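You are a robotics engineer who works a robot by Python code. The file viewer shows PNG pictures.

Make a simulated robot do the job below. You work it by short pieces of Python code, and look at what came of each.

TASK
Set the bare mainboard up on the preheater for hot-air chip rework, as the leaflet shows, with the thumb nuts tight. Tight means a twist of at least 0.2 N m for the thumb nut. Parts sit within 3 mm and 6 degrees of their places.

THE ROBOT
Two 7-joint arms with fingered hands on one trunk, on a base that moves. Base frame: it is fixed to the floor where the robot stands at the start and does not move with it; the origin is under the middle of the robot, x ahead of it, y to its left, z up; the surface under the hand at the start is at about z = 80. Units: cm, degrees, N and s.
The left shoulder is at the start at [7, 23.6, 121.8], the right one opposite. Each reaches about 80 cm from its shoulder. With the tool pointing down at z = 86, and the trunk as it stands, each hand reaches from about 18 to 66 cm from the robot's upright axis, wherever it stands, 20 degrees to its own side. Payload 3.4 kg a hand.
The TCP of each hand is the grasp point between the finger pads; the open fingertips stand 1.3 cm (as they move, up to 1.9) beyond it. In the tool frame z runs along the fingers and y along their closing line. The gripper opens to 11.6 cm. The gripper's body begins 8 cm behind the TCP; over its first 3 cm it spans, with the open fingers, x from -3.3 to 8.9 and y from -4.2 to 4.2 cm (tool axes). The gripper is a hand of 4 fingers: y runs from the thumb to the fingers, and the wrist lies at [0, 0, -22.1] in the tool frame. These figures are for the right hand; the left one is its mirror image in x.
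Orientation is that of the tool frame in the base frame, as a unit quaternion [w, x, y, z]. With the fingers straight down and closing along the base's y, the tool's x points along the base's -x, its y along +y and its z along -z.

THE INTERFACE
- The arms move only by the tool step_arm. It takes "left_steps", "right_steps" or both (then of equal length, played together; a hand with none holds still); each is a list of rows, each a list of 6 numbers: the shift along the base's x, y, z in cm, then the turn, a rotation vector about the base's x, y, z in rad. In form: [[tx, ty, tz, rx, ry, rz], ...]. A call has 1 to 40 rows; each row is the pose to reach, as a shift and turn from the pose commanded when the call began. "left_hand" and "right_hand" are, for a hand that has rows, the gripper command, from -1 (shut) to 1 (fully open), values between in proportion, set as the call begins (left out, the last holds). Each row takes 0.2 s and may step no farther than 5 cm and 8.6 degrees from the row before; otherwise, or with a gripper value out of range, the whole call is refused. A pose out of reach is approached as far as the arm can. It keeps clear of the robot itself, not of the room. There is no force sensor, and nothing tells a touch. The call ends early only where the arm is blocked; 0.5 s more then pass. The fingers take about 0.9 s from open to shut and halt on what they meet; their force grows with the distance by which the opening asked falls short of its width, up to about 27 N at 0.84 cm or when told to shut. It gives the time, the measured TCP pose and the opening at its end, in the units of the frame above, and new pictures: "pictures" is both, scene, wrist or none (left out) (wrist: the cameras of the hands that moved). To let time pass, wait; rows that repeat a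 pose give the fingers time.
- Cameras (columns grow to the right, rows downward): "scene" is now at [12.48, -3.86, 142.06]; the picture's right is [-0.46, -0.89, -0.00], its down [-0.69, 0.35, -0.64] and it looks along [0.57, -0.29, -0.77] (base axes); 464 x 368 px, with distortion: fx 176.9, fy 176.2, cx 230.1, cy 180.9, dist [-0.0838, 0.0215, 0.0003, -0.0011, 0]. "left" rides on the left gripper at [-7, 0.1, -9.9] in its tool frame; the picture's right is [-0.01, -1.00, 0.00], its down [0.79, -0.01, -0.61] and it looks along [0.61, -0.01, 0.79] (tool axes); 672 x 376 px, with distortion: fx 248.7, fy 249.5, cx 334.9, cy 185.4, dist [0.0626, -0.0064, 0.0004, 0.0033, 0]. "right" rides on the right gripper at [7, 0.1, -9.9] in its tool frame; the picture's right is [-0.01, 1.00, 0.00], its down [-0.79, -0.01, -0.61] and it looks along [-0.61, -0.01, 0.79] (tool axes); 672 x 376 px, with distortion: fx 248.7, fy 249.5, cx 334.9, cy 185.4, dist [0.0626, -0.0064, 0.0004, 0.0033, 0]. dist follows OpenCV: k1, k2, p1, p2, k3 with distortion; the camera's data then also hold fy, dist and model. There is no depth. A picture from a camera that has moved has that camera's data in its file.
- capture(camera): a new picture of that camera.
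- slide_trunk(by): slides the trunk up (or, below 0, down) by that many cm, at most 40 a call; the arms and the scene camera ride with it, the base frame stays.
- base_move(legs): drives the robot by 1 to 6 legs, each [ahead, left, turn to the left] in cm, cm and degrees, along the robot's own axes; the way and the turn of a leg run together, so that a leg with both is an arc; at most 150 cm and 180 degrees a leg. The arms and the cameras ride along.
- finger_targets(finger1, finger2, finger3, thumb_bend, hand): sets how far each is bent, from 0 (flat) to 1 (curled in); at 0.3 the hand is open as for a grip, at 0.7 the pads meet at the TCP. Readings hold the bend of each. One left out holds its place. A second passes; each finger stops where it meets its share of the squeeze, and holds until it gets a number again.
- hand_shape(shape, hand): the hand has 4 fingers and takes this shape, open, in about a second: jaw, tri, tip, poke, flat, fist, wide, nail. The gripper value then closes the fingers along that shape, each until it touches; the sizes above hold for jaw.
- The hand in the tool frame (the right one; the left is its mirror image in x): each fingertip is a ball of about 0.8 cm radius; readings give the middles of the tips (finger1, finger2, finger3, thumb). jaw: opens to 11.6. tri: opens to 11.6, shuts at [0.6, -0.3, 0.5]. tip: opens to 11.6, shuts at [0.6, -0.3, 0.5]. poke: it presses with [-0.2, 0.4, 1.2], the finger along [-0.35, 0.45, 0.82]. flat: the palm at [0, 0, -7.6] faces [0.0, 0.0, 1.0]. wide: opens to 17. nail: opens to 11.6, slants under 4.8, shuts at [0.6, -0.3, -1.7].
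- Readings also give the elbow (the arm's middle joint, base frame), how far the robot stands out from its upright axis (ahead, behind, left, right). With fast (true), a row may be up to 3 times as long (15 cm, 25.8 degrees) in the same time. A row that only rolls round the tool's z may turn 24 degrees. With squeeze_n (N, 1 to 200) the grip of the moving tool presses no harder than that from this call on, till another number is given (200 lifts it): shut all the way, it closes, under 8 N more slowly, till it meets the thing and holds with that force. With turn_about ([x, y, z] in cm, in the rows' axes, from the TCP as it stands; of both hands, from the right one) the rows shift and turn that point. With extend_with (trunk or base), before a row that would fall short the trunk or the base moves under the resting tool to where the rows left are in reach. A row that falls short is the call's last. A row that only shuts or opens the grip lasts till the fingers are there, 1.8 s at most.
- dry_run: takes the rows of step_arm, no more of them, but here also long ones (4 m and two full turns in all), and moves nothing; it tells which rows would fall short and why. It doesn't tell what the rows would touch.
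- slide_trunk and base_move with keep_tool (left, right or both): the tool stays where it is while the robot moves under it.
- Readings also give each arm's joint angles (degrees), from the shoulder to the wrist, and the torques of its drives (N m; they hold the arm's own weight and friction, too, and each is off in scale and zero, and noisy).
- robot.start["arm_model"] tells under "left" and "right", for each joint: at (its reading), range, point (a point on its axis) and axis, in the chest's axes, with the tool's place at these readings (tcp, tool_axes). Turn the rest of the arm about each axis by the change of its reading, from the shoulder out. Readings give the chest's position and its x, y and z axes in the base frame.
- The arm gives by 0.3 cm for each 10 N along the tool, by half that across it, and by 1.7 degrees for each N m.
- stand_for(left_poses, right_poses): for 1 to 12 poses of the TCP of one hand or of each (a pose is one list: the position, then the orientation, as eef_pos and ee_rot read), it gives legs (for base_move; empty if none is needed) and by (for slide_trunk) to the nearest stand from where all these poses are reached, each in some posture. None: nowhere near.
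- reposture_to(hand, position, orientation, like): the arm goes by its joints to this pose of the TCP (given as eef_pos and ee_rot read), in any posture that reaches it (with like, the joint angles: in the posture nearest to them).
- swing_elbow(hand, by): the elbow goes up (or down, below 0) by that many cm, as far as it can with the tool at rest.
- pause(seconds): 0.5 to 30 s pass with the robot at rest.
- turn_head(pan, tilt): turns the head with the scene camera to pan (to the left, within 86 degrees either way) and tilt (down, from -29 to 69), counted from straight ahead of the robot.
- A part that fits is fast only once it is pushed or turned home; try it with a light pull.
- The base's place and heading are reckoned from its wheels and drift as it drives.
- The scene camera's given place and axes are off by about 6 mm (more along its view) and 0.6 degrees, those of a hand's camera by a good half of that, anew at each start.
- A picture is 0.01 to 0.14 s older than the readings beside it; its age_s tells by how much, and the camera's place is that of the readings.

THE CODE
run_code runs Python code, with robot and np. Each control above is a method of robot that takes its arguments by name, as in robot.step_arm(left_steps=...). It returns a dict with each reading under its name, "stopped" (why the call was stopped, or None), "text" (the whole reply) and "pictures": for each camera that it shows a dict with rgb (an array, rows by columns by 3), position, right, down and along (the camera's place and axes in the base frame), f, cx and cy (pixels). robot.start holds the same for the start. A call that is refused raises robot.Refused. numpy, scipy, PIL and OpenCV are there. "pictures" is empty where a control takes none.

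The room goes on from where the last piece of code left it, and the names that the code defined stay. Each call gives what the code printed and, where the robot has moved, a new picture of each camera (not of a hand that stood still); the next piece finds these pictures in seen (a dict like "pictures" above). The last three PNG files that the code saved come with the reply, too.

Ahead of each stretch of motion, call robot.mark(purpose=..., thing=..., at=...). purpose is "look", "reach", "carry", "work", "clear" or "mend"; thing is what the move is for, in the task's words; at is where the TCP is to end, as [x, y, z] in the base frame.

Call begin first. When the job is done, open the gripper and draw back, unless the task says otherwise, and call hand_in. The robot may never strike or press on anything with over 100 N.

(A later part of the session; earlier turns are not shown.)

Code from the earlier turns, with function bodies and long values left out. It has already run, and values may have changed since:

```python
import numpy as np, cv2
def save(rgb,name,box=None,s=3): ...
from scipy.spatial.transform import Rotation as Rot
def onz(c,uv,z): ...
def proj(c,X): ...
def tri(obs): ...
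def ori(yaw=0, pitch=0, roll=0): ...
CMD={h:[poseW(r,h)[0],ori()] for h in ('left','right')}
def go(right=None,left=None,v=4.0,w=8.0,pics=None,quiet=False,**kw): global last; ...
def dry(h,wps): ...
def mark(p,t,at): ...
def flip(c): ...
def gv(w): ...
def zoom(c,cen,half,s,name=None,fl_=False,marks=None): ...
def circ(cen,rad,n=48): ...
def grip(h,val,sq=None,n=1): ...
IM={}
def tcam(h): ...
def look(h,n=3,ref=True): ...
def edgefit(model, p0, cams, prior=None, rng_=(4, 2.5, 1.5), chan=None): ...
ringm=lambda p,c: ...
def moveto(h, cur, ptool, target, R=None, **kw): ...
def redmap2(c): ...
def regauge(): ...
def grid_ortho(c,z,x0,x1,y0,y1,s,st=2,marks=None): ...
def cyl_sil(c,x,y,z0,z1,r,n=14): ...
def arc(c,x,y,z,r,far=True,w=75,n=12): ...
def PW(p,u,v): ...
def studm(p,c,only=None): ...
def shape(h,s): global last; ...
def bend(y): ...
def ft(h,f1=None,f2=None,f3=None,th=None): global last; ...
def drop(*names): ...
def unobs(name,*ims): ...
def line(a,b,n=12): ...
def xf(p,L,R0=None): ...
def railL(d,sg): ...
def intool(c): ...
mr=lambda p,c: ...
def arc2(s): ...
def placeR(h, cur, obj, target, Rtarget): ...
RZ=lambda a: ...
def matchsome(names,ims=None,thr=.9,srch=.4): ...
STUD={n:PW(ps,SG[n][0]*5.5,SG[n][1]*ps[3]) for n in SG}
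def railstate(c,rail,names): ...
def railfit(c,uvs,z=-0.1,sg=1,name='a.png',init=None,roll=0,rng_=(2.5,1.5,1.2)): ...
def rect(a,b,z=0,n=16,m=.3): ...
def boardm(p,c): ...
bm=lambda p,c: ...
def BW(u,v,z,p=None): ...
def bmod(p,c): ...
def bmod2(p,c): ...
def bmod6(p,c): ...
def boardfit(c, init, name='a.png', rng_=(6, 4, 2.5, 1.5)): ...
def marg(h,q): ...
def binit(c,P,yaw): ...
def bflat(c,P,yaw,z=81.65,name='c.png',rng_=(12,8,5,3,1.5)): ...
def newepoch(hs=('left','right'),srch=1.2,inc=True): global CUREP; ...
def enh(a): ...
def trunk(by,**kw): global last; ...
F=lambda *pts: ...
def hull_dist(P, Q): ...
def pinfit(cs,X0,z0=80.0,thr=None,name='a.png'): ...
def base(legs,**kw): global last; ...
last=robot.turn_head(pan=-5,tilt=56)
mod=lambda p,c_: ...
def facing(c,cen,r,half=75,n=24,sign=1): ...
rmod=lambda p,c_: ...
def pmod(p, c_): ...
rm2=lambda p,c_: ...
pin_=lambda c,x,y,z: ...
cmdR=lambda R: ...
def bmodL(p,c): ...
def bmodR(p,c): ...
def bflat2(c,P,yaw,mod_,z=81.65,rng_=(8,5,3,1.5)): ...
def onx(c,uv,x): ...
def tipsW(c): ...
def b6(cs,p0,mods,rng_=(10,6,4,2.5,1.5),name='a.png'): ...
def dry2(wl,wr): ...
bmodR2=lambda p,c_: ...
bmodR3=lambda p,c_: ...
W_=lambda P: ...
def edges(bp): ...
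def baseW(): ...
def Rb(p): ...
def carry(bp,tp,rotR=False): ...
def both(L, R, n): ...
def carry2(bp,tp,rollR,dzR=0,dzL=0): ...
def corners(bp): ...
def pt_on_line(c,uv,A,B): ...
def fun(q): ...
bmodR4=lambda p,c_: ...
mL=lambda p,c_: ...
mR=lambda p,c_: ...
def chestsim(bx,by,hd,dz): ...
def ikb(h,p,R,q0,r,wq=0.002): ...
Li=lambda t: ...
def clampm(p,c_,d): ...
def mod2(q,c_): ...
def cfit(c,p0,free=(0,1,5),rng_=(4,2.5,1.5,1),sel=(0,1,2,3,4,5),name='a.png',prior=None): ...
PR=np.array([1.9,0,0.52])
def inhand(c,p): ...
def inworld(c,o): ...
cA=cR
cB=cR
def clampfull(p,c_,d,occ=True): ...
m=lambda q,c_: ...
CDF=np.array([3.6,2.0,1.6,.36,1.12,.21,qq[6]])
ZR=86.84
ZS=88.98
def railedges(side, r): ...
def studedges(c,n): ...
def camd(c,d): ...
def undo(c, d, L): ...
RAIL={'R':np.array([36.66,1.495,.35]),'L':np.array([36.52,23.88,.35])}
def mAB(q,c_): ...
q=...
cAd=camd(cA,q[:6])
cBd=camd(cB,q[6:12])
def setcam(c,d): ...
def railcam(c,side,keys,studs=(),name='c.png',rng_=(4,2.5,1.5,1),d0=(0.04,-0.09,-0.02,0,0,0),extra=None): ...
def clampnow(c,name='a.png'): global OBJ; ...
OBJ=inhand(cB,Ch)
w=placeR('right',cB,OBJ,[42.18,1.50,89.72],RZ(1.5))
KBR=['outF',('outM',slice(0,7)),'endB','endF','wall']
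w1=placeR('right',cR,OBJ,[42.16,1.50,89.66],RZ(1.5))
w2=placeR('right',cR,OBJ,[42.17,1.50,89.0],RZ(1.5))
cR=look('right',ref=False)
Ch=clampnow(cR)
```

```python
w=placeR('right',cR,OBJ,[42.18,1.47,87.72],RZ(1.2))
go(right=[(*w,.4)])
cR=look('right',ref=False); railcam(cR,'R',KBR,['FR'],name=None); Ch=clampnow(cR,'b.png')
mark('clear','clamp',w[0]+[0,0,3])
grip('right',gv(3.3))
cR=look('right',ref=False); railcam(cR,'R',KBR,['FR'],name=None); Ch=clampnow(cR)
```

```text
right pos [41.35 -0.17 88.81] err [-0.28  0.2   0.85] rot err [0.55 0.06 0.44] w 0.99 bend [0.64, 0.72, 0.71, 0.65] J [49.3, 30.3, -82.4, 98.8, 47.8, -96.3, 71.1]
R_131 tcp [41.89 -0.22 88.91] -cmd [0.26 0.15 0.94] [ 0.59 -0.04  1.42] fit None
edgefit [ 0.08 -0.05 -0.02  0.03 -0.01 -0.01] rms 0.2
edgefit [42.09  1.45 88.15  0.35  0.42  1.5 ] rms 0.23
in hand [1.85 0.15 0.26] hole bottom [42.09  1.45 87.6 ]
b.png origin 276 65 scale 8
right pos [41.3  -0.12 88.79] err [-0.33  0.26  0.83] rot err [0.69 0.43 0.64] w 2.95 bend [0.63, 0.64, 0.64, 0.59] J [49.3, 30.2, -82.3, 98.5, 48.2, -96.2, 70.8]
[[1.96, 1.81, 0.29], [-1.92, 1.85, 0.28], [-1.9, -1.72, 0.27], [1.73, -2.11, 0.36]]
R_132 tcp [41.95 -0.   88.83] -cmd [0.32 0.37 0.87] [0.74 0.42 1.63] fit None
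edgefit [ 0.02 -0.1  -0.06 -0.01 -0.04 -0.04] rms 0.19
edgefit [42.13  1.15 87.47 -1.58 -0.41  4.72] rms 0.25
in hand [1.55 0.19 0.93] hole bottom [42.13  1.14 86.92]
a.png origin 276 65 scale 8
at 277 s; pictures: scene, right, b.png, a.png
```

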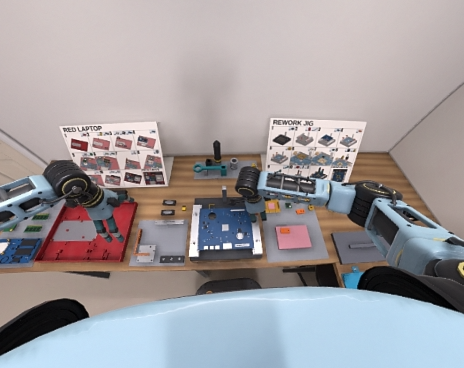

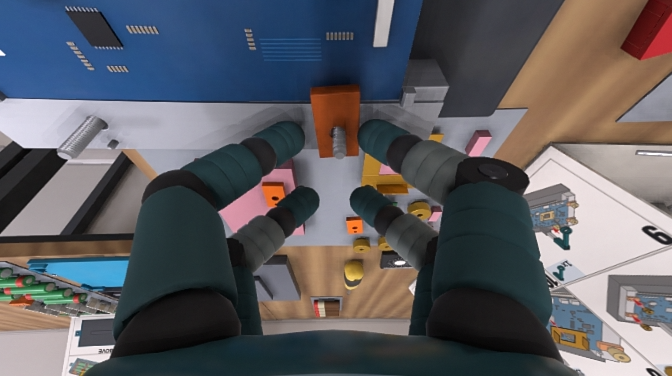

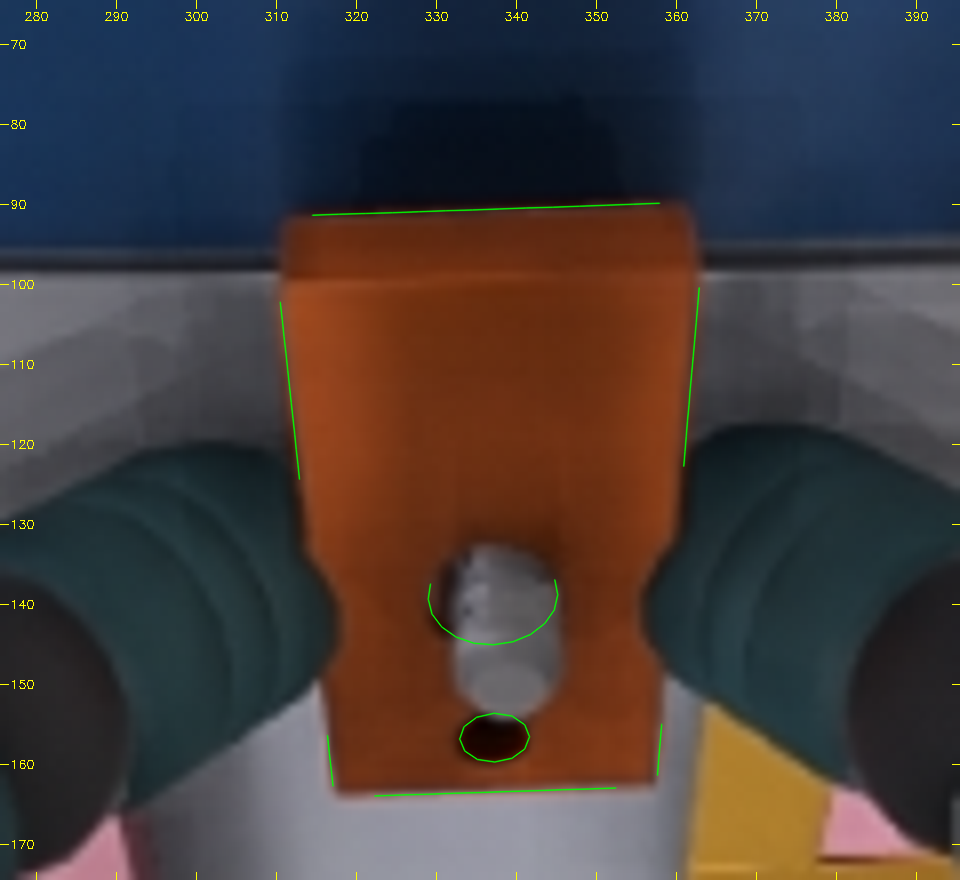

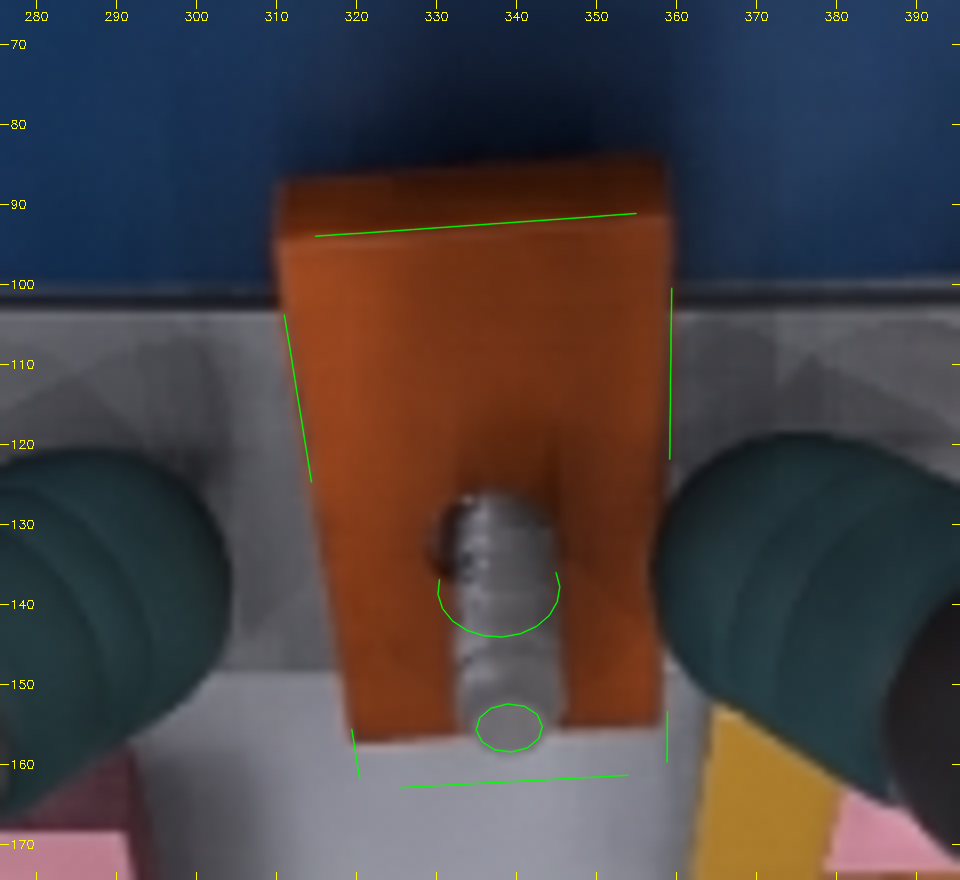

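```python
def clampseat(c,p0,name='a.png',half=(60,55),s=8):
    def m(p,c_):
        L,W,ub,rb_,us,rs,t=CDF; e=L-ub
        return xf(p,[line([-.85,e,0],[.85,e,0],14),line([-.85,e,-t],[.85,e,-t],14),line([-.9,-ub,0],[-.45,-ub,0],5),line([.45,-ub,0],[.9,-ub,0],5),line([-1,e-.1,0],[-1,-ub+.1,0],24),line([1,e-.1,0],[1,.7,0],12)])
    p=edgefit(m,p0,[c],prior=[1,1,1,10,10,10],rng_=(3,2,1.5,1))
    zoom(c,proj(c,p[None,:3])[0],half,s,name,marks=[(proj(c,L),(0,255,0),'l') for L in m(p,c)+xf(p,[circ([0,0,0],.36)])]); return p
p=clampseat(cR,[42.1,1.47,87.4,0,0,4])
```

```text
edgefit [42.09  1.47 87.41  0.11  0.24  4.34] rms 0.13
a.png origin 277 77 scale 8
at 277 s; pictures: a.png
```

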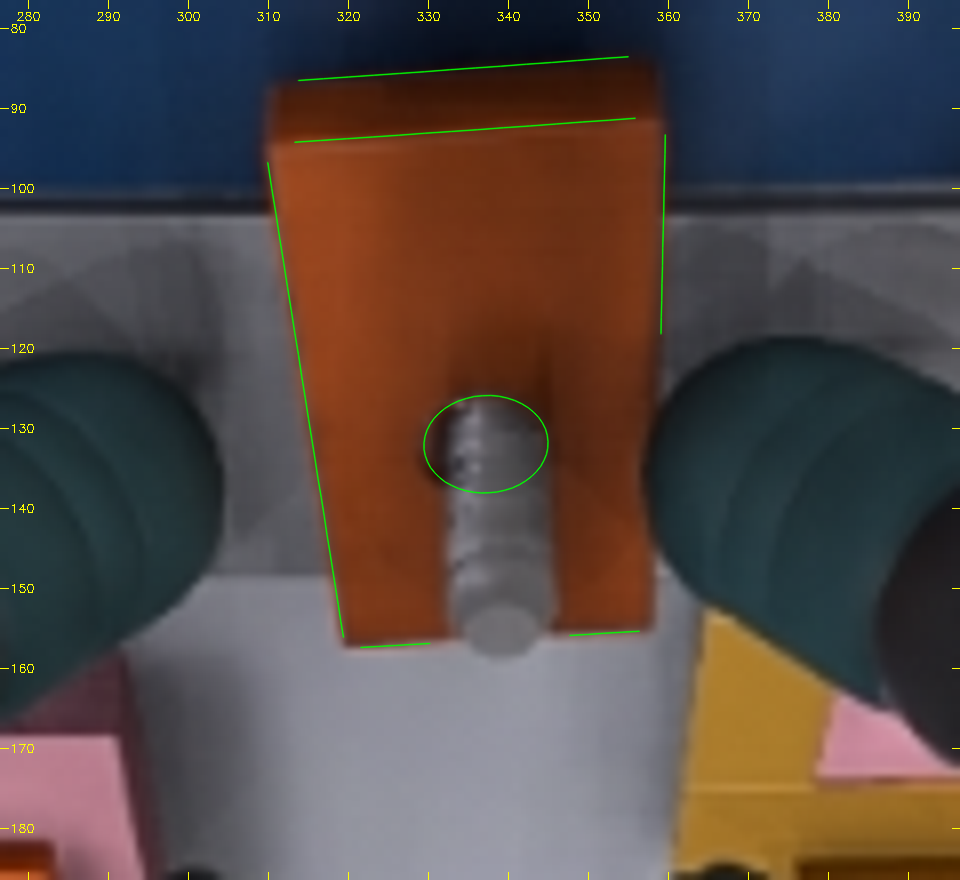

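```python
C2=np.array([36.08,-11.9,82.05,0,0,.4]); Rg=ori(-90+.4,17)
w=moveto('right',cR,PR,C2[:3]+[0,0,2.2],Rg); w[0]=w[0]+[-.1,.15,.35]
mark('reach','clamp',C2[:3]-Rg.apply(PR))
go(right=[(CMD['right'][0]+[0.1,0,3.0],None,1.6),(w[0]+[1.5,4,5.5],w[1],4),(*w,2.4)],right_hand=gv(3.4),squeeze_n=200)
cR=look('right'); print(tipsW(cR)); C2=cfit(cR,C2,rng_=(8,4,2.5,1.5,1))
```

```text
right pos [ 35.21 -13.82  85.53] err [-0.45 -0.13  0.69] rot err [0.53 0.34 0.53] w 3.24 bend [0.58, 0.59, 0.59, 0.59] J [41.0, 55.9, -85.2, 113.7, 42.3, -85.4, 69.1]
R_133 tcp [ 36.06 -13.89  85.51] -cmd [ 0.41 -0.21  0.67] [0.54 0.38 1.42] fit (2, 0.33, array([-0.07, -0.08, -0.04, -0.02,  0.07, -0.09]))
[[ 38.58 -12.21  84.51]
 [ 38.45 -15.83  85.62]
 [ 33.62 -15.89  85.58]
 [ 33.63 -12.14  84.52]]
edgefit [ 36.13 -11.61  -1.77] rms 0.16
a.png origin 265 36 scale 8
at 279 s; pictures: scene, right, a.png
```

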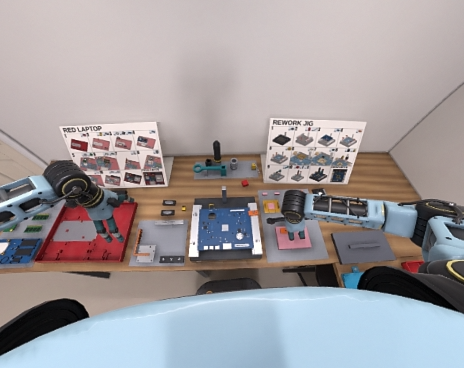

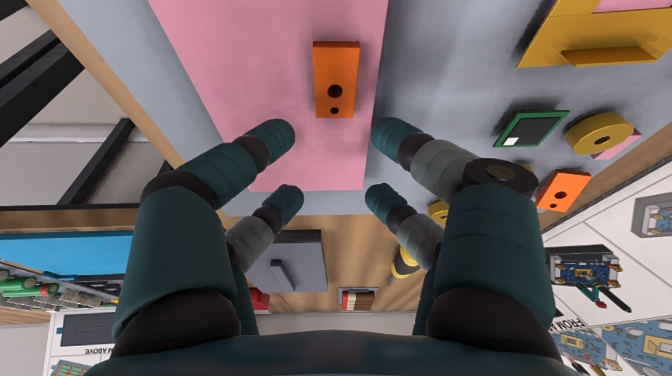

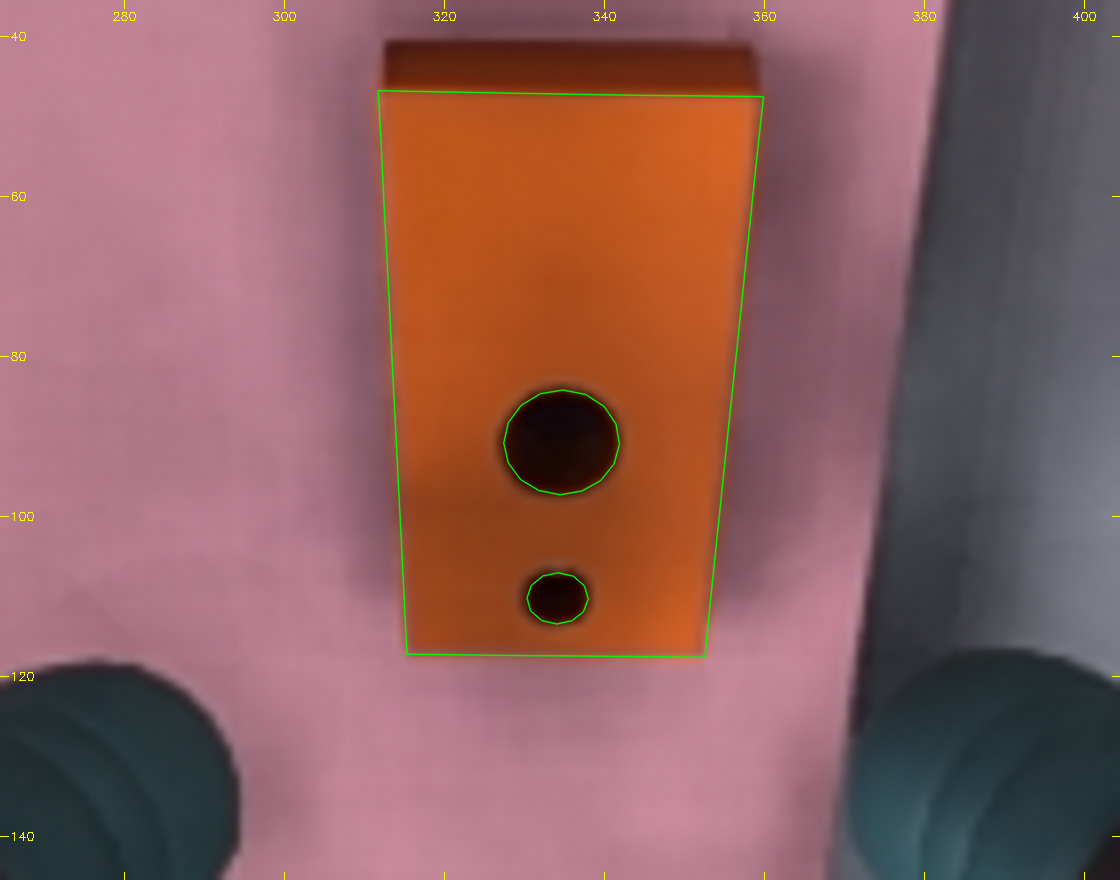

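```python
def clampflat(c,p0,rng_=(3,2,1.5,1)):
    q=edgefit(lambda q,c_: clampfull([q[0],q[1],q[2],0,0,q[3]],c_,CDF),np.array(p0)[[0,1,2,5]],[c],rng_=rng_); return np.r_[q[:3],0,0,q[3]]
C2=clampflat(cR,C2)
Rg=ori(-90+C2[5],17); w=moveto('right',cR,PR,C2[:3]+[0,0.03,0.24],Rg)
go(right=[(*w,.8)]); cR=look('right'); print(tipsW(cR)); C2=clampflat(cR,C2,(6,3,2,1))
```

```text
edgefit [ 36.13 -11.64  82.    -1.76] rms 0.16
right pos [ 35.34 -13.04  83.65] err [-0.33  0.03  1.02] rot err [0.21 0.54 0.51] w 3.3 bend [0.58, 0.59, 0.59, 0.59] J [39.7, 52.5, -85.3, 109.0, 41.8, -84.4, 70.4]
R_134 tcp [ 36.12 -13.22  83.61] -cmd [ 0.45 -0.16  0.99] [0.22 0.65 1.44] fit (1, 0.42, array([-0.03, -0.07,  0.04, -0.05, -0.02, -0.06]))
[[ 38.68 -11.62  82.59]
 [ 38.44 -15.23  83.72]
 [ 33.61 -15.13  83.7 ]
 [ 33.67 -11.54  82.57]]
edgefit [ 36.11 -11.67  81.99  -1.58] rms 0.15
at 280 s; pictures: scene, right
```

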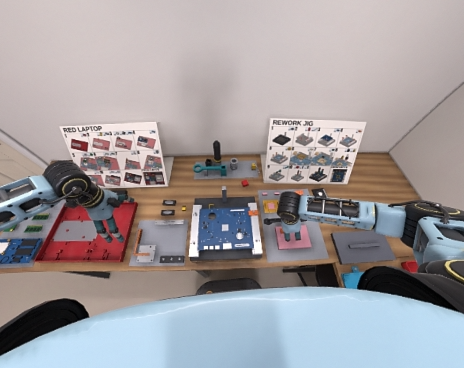

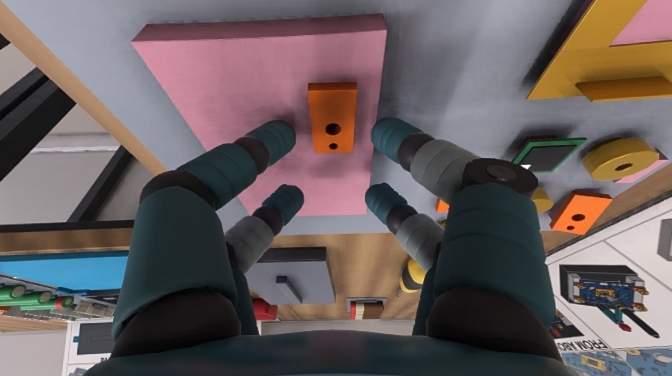

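```python
w=moveto('right',cR,PR,C2[:3]+[0,0.03,0.2],Rg); go(right=[(*w,.8)]); cR=look('right'); print(tipsW(cR))
grip('right',-1,8); cR=look('right'); print(tipsW(cR)); OBJ=inhand(cR,C2); Ch=clampnow(cR)
```

```text
right pos [ 35.32 -13.05  83.49] err [-0.3   0.09  1.23] rot err [0.67 1.23 0.74] w 3.46 bend [0.58, 0.59, 0.59, 0.57] J [39.5, 52.7, -85.0, 108.6, 42.3, -83.4, 69.5]
R_135 tcp [ 36.08 -13.28  83.46] -cmd [ 0.46 -0.14  1.21] [0.69 1.12 1.69] fit (1, 0.2, array([ 0.04,  0.02,  0.04, -0.01, -0.05,  0.04]))
[[ 38.63 -11.66  82.46]
 [ 38.4  -15.29  83.53]
 [ 33.57 -15.2   83.53]
 [ 33.72 -11.62  82.59]]
right pos [ 35.35 -12.99  83.47] err [-0.26  0.15  1.21] rot err [0.85 1.25 0.82] w 2.27 bend [0.61, 0.69, 0.69, 0.57] J [39.5, 52.8, -85.0, 108.6, 42.6, -83.3, 69.4]
[[1.87, 1.98, 0.54], [-1.8, 0.8, 0.52], [-1.9, -0.88, 0.46], [1.79, -2.39, 0.4]]
R_136 tcp [ 36.15 -13.26  83.42] -cmd [ 0.53 -0.12  1.16] [0.82 1.36 1.68] fit (1, 0.1, array([ 0.01, -0.01,  0.02, -0.01, -0.02,  0.  ]))
[[ 38.16 -11.67  82.35]
 [ 36.9  -15.15  83.42]
 [ 35.22 -15.19  83.53]
 [ 33.79 -11.59  82.56]]
edgefit [ 36.18 -11.75  81.93  -0.5    0.41  -1.85] rms 0.15
in hand [1.87 0.01 1.  ] hole bottom [ 36.17 -11.75  81.38]
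a.png origin 276 65 scale 8
at 282 s; pictures: scene, right, a.png
```

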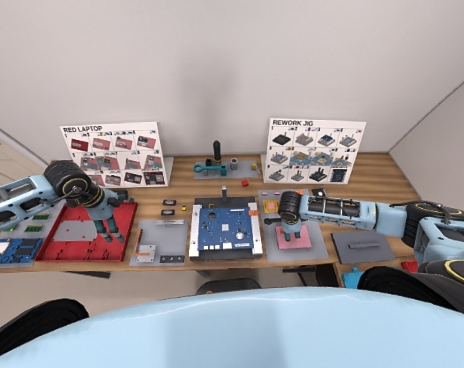

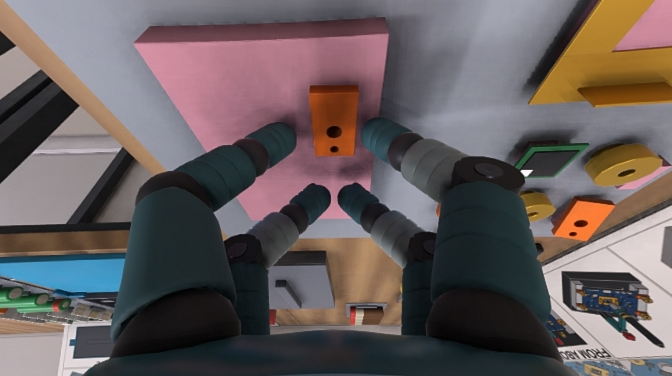

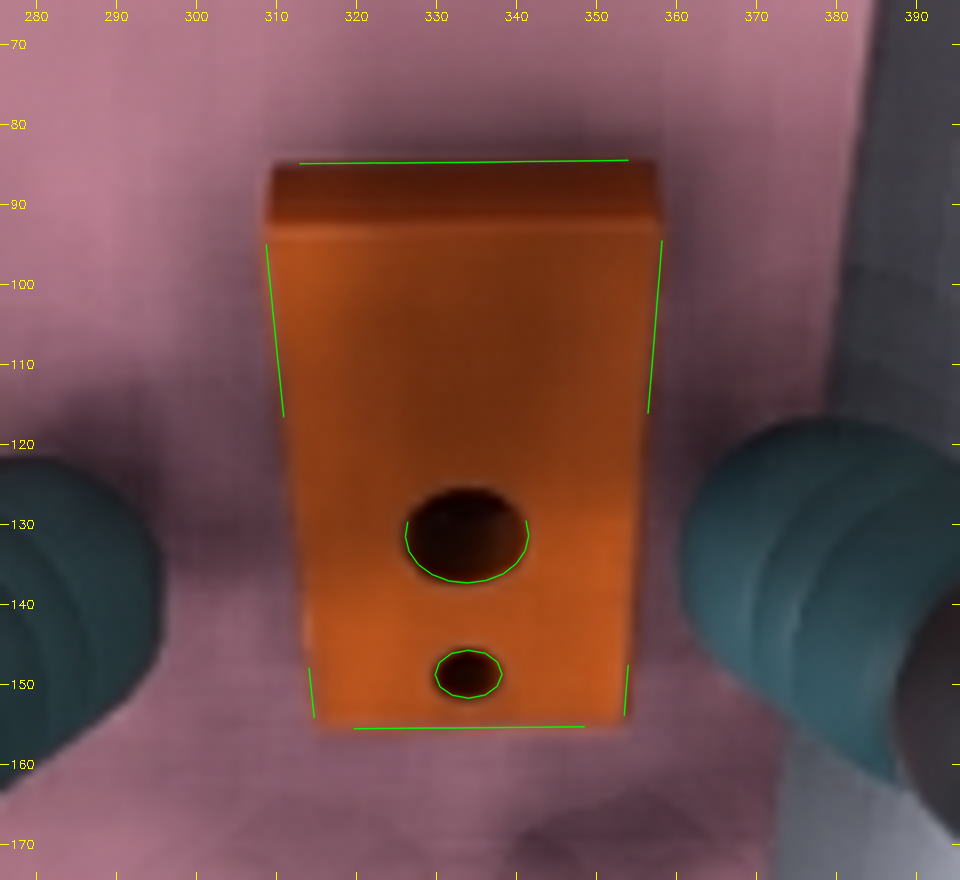

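```python
go(right=[(CMD['right'][0]+[0,0,.8],None,.4),(CMD['right'][0]+[0,0,.8],None,.4),(CMD['right'][0]+[0,0,.8],None,.4)])
cR=look('right'); print(tipsW(cR),last['right_fingertips']); Ch=clampnow(cR)
```

```text
right pos [ 35.37 -12.96  83.64] err [-0.24  0.18  0.58] rot err [0.49 0.24 0.23] w 1.4 bend [0.7, 0.71, 0.71, 0.62] J [39.4, 53.0, -85.0, 109.7, 41.4, -84.0, 71.0]
R_137 tcp [ 36.13 -13.16  83.76] -cmd [ 0.51 -0.02  0.71] [0.26 0.41 1.1 ] fit (3, 0.42, array([ 0.01, -0.06,  0.03, -0.04, -0.01, -0.03]))
[[ 37.18 -11.48  83.03]
 [ 36.71 -15.12  83.92]
 [ 35.47 -15.07  83.89]
 [ 34.5  -11.5   82.91]] [[1.86, 0.99, 0.2], [-1.9, 0.65, 0.42], [-1.89, -0.59, 0.44], [1.78, -1.69, 0.34]]
edgefit [ 36.12 -11.78  82.18  -3.14 -12.53  -1.36] rms 0.29
in hand [ 1.78 -0.07  1.11] hole bottom [ 36.23 -11.81  81.65]
a.png origin 276 65 scale 8
at 284 s; pictures: scene, right, a.png
```

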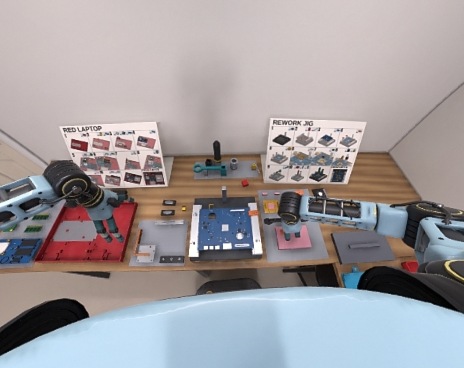

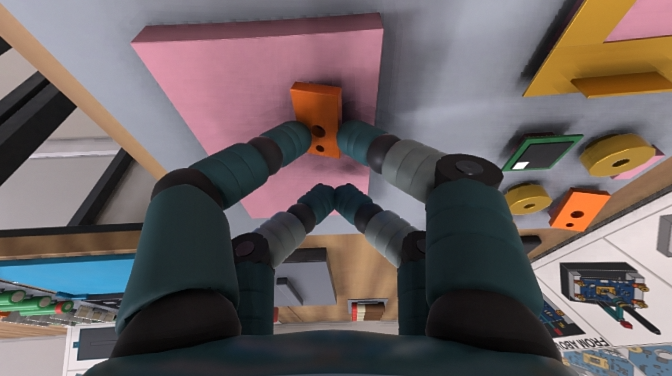

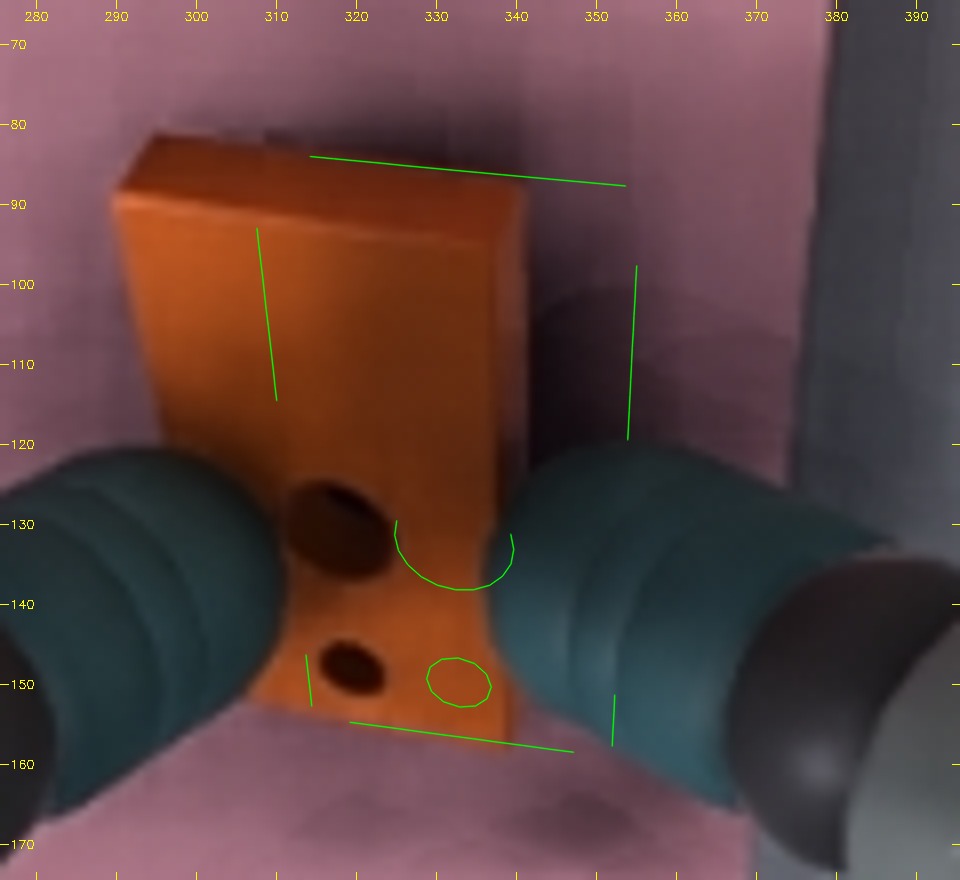

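```python
cc=intool(IM['R_121']); print('nail finger',onx(cc,F((598,472),(497,432),(200,345)),1.9),'thumb',onx(cc,F((897,470),(995,430),(1270,330)),1.9))
mark('mend','clamp',CMD['right'][0]+[0,0,-2])
go(right=[(CMD['right'][0],None)],right_hand=gv(3.6),squeeze_n=200)
shape('right','nail')
cR=look('right'); C2=cfit(cR,[35.6,-11.7,81.99,0,0,-1.6],rng_=(10,6,4,2.5,1.5,1)); C2=clampflat(cR,C2)
```

```text
nail finger [[ 1.9   2.49 -1.73]
 [ 1.9   3.75 -2.94]
 [ 1.9   6.54 -4.81]] thumb [[ 1.9  -2.68 -1.65]
 [ 1.9  -3.94 -2.79]
 [ 1.9  -6.5  -4.82]]
right pos [ 35.39 -13.09  83.6 ] err [-0.23  0.05  0.54] rot err [0.4  0.14 0.16] w 3.69 bend [0.58, 0.58, 0.58, 0.57] J [39.3, 53.0, -85.1, 109.6, 41.3, -83.9, 71.0]
[[1.91, 6.49, 0.49], [-1.89, 6.49, 0.51], [-1.95, -6.42, 0.51], [1.82, -6.44, 0.45]] 11.59
R_138 tcp [ 36.18 -13.31  83.52] -cmd [ 0.57 -0.17  0.46] [0.35 0.31 1.15] fit (1, 0.13, array([ 0.02, -0.  ,  0.03, -0.02, -0.03,  0.01]))
edgefit [ 35.69 -11.56   2.01] rms 0.2
a.png origin 251 72 scale 8
edgefit [ 35.68 -11.58  81.97   2.02] rms 0.15
at 286 s; pictures: scene, right, a.png
```

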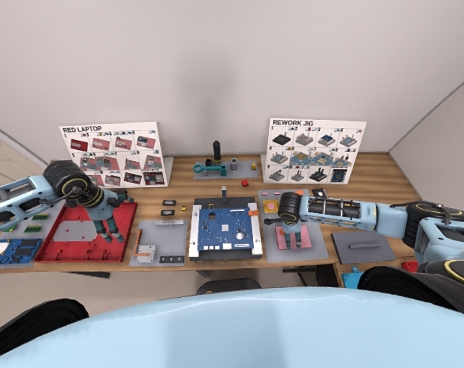

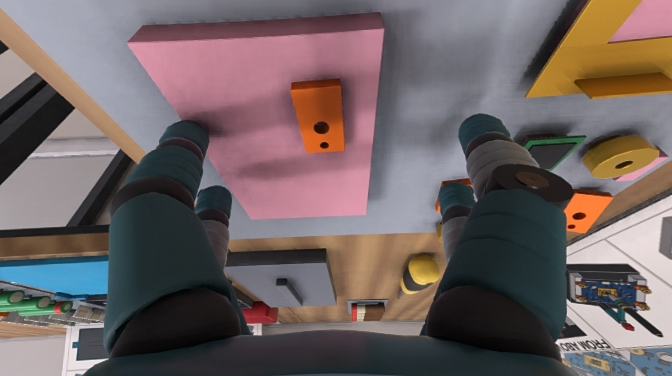

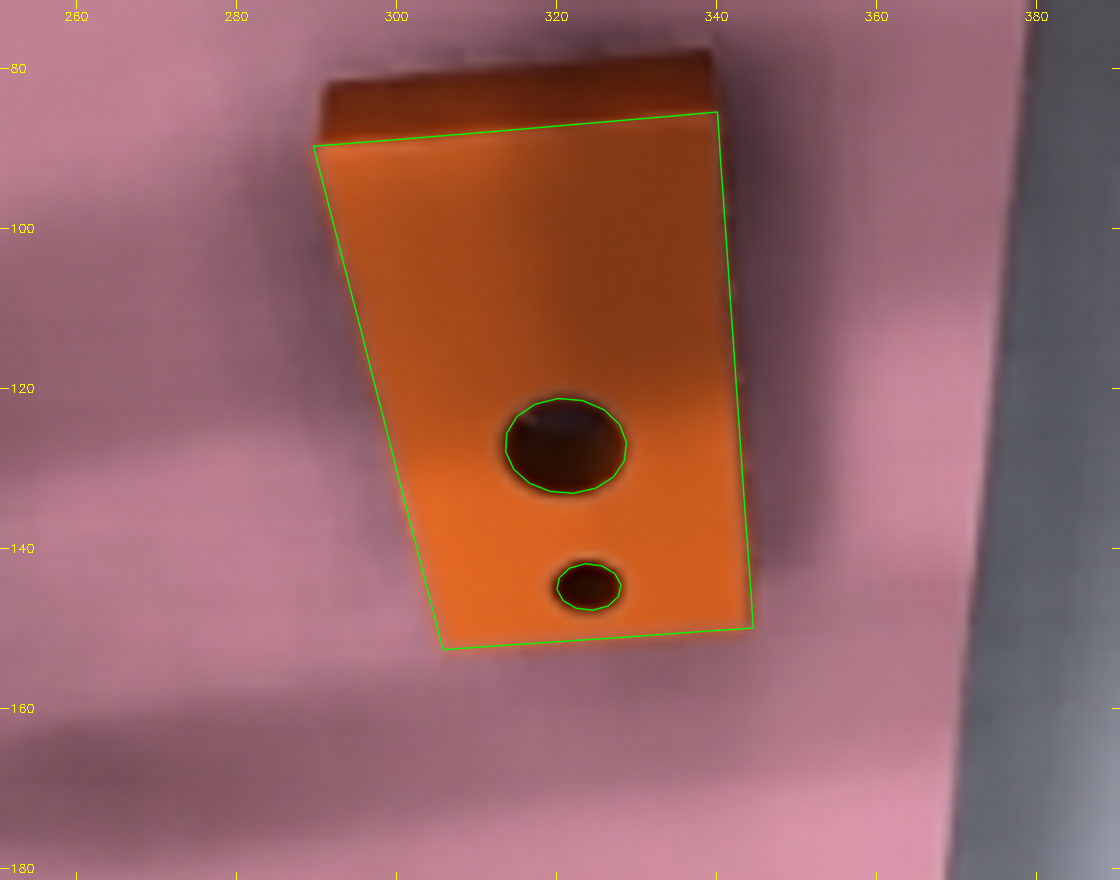

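```python
PN=np.array([1.88,0,-1.68]); Rg=ori(-90+C2[5],6)
w0=moveto('right',cR,PN,C2[:3]+[0,0.1,2.9],Rg); w=moveto('right',cR,PN,C2[:3]+[0,0.1,1.3],Rg)
mark('reach','clamp',C2[:3]-Rg.apply(PN))
go(right=[(*w0,.2),(*w,.6)],right_hand=gv(3.0),w=3)
cR=look('right'); print(tipsW(cR),last['right_fingertips']); C2=clampflat(cR,C2,(8,5,3,2,1)); zoom(cR,(336,150),(90,70),7,'a.png')
```

```text
right pos [ 34.92 -13.34  81.8 ] err [-0.27  0.02  0.47] rot err [0.41 0.1  0.24] w 2.99 bend [0.64, 0.63, 0.63, 0.48] J [36.3, 59.4, -83.7, 109.8, 44.8, -68.6, 62.0]
R_139 tcp [ 35.78 -13.51  81.7 ] -cmd [ 0.59 -0.15  0.38] [0.39 0.2  1.18] fit None
[[ 37.98 -11.38  83.3 ]
 [ 38.13 -15.12  83.65]
 [ 33.57 -15.27  83.54]
 [ 33.43 -11.48  83.16]] [[1.87, 2.27, -1.8], [-1.89, 2.29, -1.76], [-1.87, -2.27, -1.65], [1.94, -2.28, -1.66]]
edgefit [ 35.69 -11.59  81.87   2.13] rms 0.15
a.png origin 246 80 scale 7
at 287 s; pictures: scene, right, a.png
```

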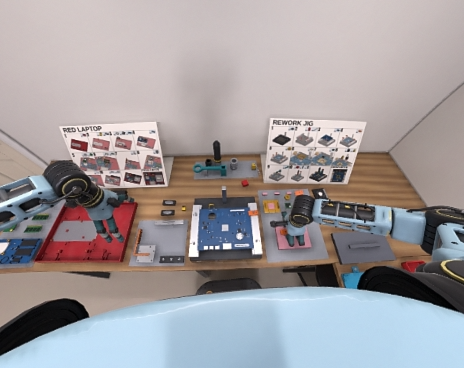

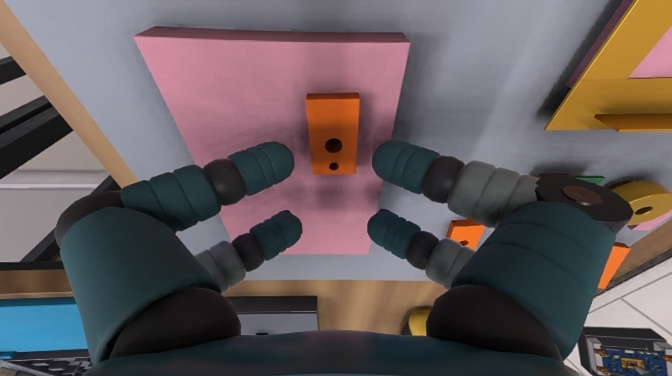

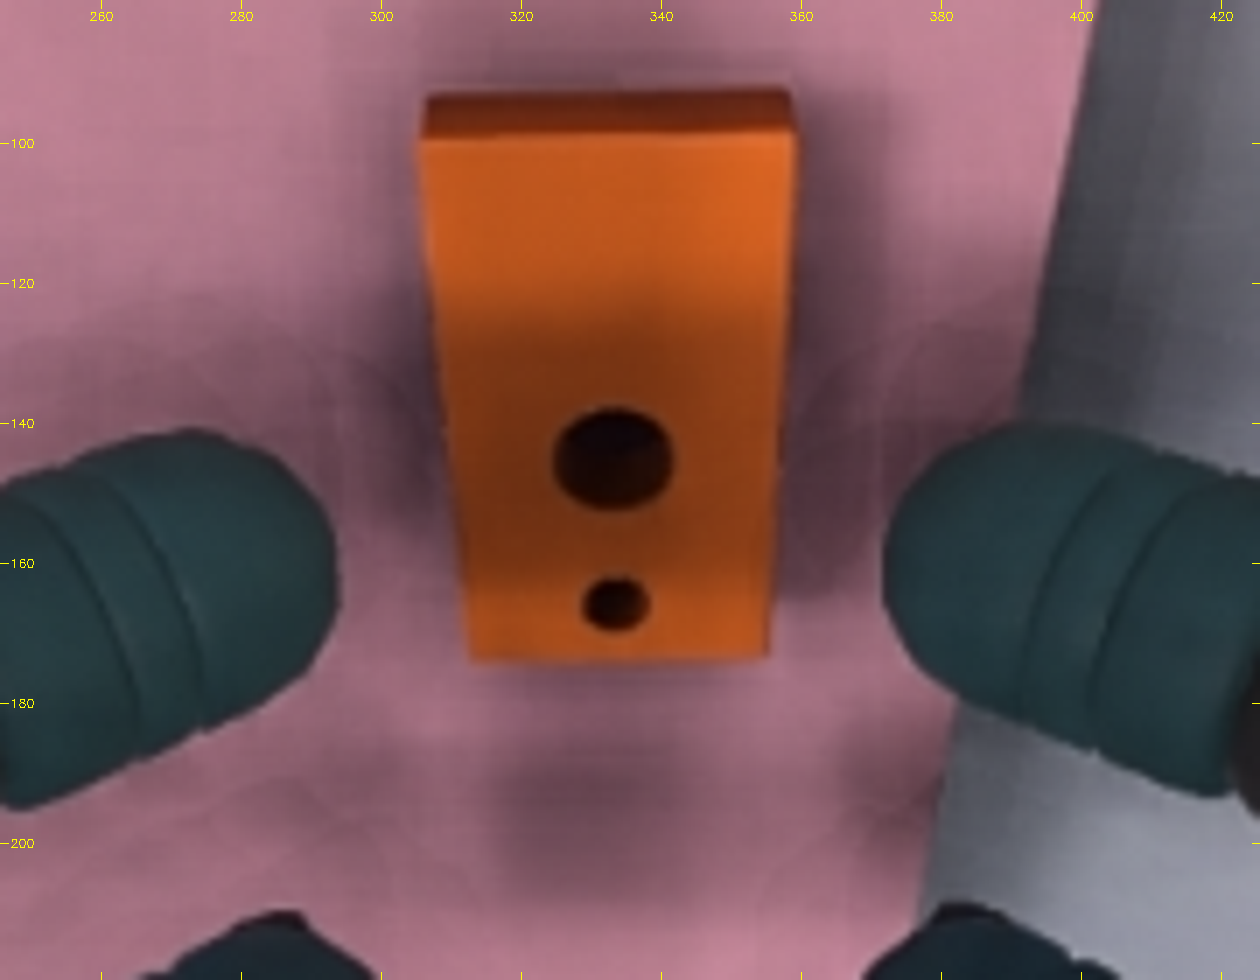

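```python
go(right=[(CMD['right'][0]+[-.03,-.05,-.9],None,.45)])
cR=look('right'); print(tipsW(cR)); C2=clampflat(cR,C2,(8,5,3,2,1))
grip('right',-1,5); cR=look('right'); print(tipsW(cR)); OBJ=inhand(cR,C2); Ch=clampnow(cR)
```

```text
right pos [ 34.78 -13.23  81.16] err [-0.37  0.18  0.73] rot err [0.41 0.1  0.24] w 2.99 bend [0.64, 0.63, 0.63, 0.48] J [37.8, 59.1, -86.3, 109.1, 44.7, -67.3, 62.9]
R_140 tcp [ 35.63 -13.5   81.11] -cmd [ 0.47 -0.09  0.68] [0.32 0.03 1.3 ] fit (1, 0.16, array([ 0.  , -0.02,  0.03, -0.02, -0.03, -0.01]))
[[ 37.82 -11.37  82.71]
 [ 37.98 -15.11  83.06]
 [ 33.42 -15.27  82.94]
 [ 33.27 -11.48  82.55]]
edgefit [ 35.67 -11.58  81.99   2.3 ] rms 0.14
right pos [ 34.75 -13.22  81.19] err [-0.41  0.19  0.76] rot err [0.41 0.1  0.24] w 0.83 bend [0.7, 0.76, 0.76, 0.48] J [37.8, 59.2, -86.3, 109.1, 44.8, -67.2, 62.8]
[[1.9, 1.62, -1.82], [-1.84, 0.79, -1.68], [-1.9, -0.67, -1.71], [1.87, -1.53, -1.73]]
R_141 tcp [ 35.61 -13.51  81.14] -cmd [ 0.46 -0.1   0.71] [0.37 0.05 1.3 ] fit (1, 0.17, array([ 0.01, -0.02,  0.04, -0.02, -0.03, -0.01]))
[[ 37.15 -11.37  82.75]
 [ 36.46 -15.13  83.  ]
 [ 35.   -15.24  83.04]
 [ 34.   -11.52  82.66]]
edgefit [ 35.57 -11.59  81.98   0.02   0.01   2.04] rms 0.17
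in hand [ 1.82  0.04 -1.04] hole bottom [ 35.57 -11.59  81.43]
a.png origin 276 65 scale 8
at 290 s; pictures: scene, right, a.png
```

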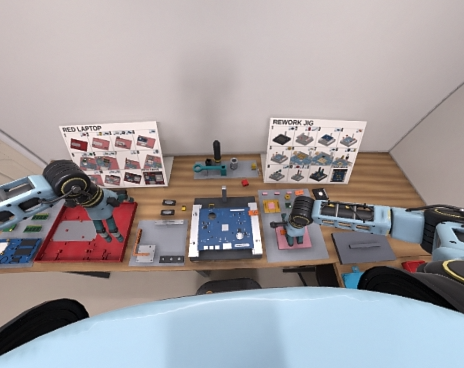

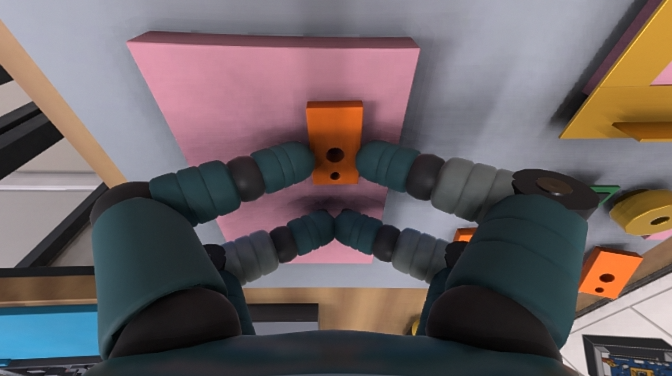

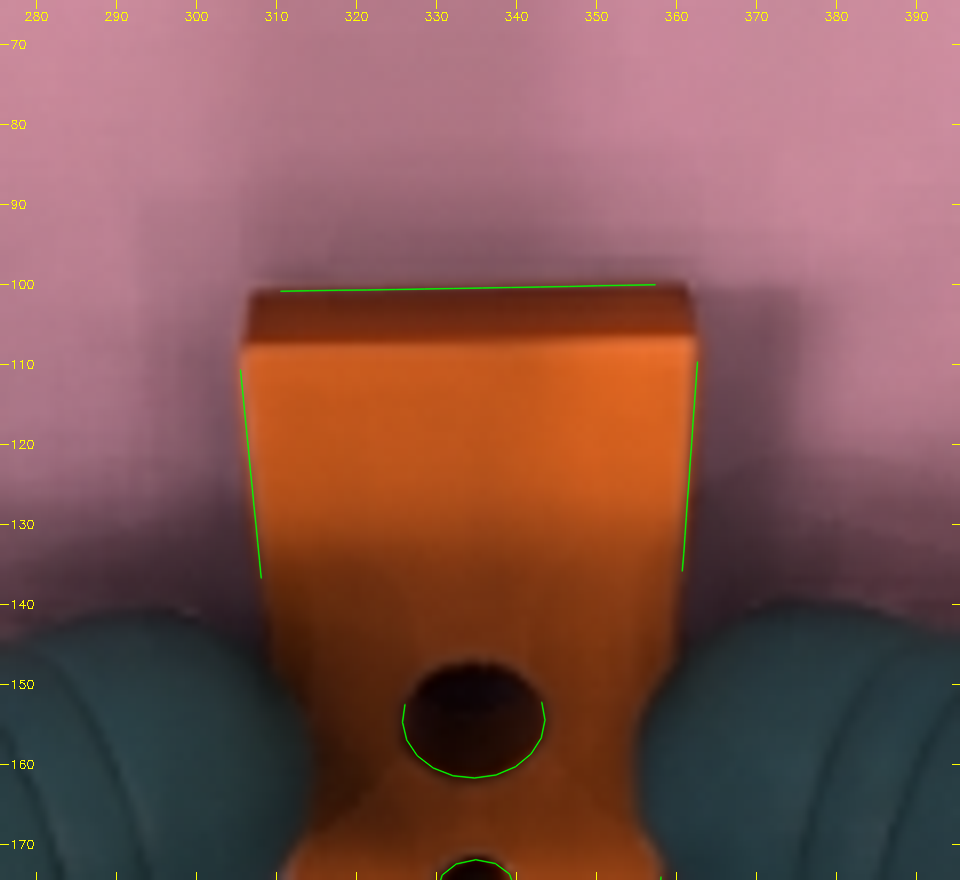

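```python
w=placeR('right',cR,OBJ,[*STUD['FR'],90.4],RZ(.3)); dry('right',[w])
mark('carry','clamp',w[0])
go(right=[(CMD['right'][0]+[0,0,1.6],None,.8)])
cR=look('right'); Ch=clampnow(cR,None)
if abs(OBJ[0][2]+1.04)<.25:
    go(right=[(CMD['right'][0]+[-1,1.5,6.8],None,2.5),(w[0]+[0,-1.5,0.3],w[1],3.2),(*w,1.3)])
    cR=look('right',ref=False); save(flip(cR),'b.png',None,2.2); Ch=clampnow(cR)
```

```text
every row is in reach
right fingertips at the last pose, as now bent (base frame): [[52.3, -14.4, 91.0], [50.8, -18.0, 91.3], [49.4, -17.8, 91.3], [49.2, -13.9, 90.9]]
right pos [ 34.79 -13.37  82.53] err [-0.36  0.04  0.5 ] rot err [0.41 0.1  0.24] w 0.65 bend [0.72, 0.76, 0.76, 0.48] J [38.5, 60.7, -85.5, 111.7, 45.7, -68.9, 62.9]
R_142 tcp [ 35.71 -13.57  82.46] -cmd [ 0.55 -0.17  0.43] [0.3  0.14 1.19] fit (1, 0.23, array([-0.03, -0.05,  0.  , -0.02,  0.01, -0.05]))
edgefit [ 35.66 -11.67  83.13  -1.13  -0.67   1.83] rms 0.22
in hand [ 1.82  0.02 -0.86] hole bottom [ 35.66 -11.68  82.58]
right pos [30.6  -0.01 89.45] err [-0.08  0.35  0.6 ] rot err [0.49 0.26 0.5 ] w 0.65 bend [0.72, 0.76, 0.76, 0.48] J [40.8, 43.4, -84.7, 123.6, 43.8, -91.4, 83.3]
R_143 tcp [31.23 -0.32 89.42] -cmd [0.55 0.04 0.57] [0.34 0.25 1.53] fit None
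edgefit [31.22  1.71 90.15 -5.92 -2.09  0.82] rms 0.31
in hand [ 1.94  0.01 -0.95] hole bottom [31.24  1.66 89.61]
a.png origin 276 65 scale 8
at 293 s; pictures: scene, right, b.png, a.png
```

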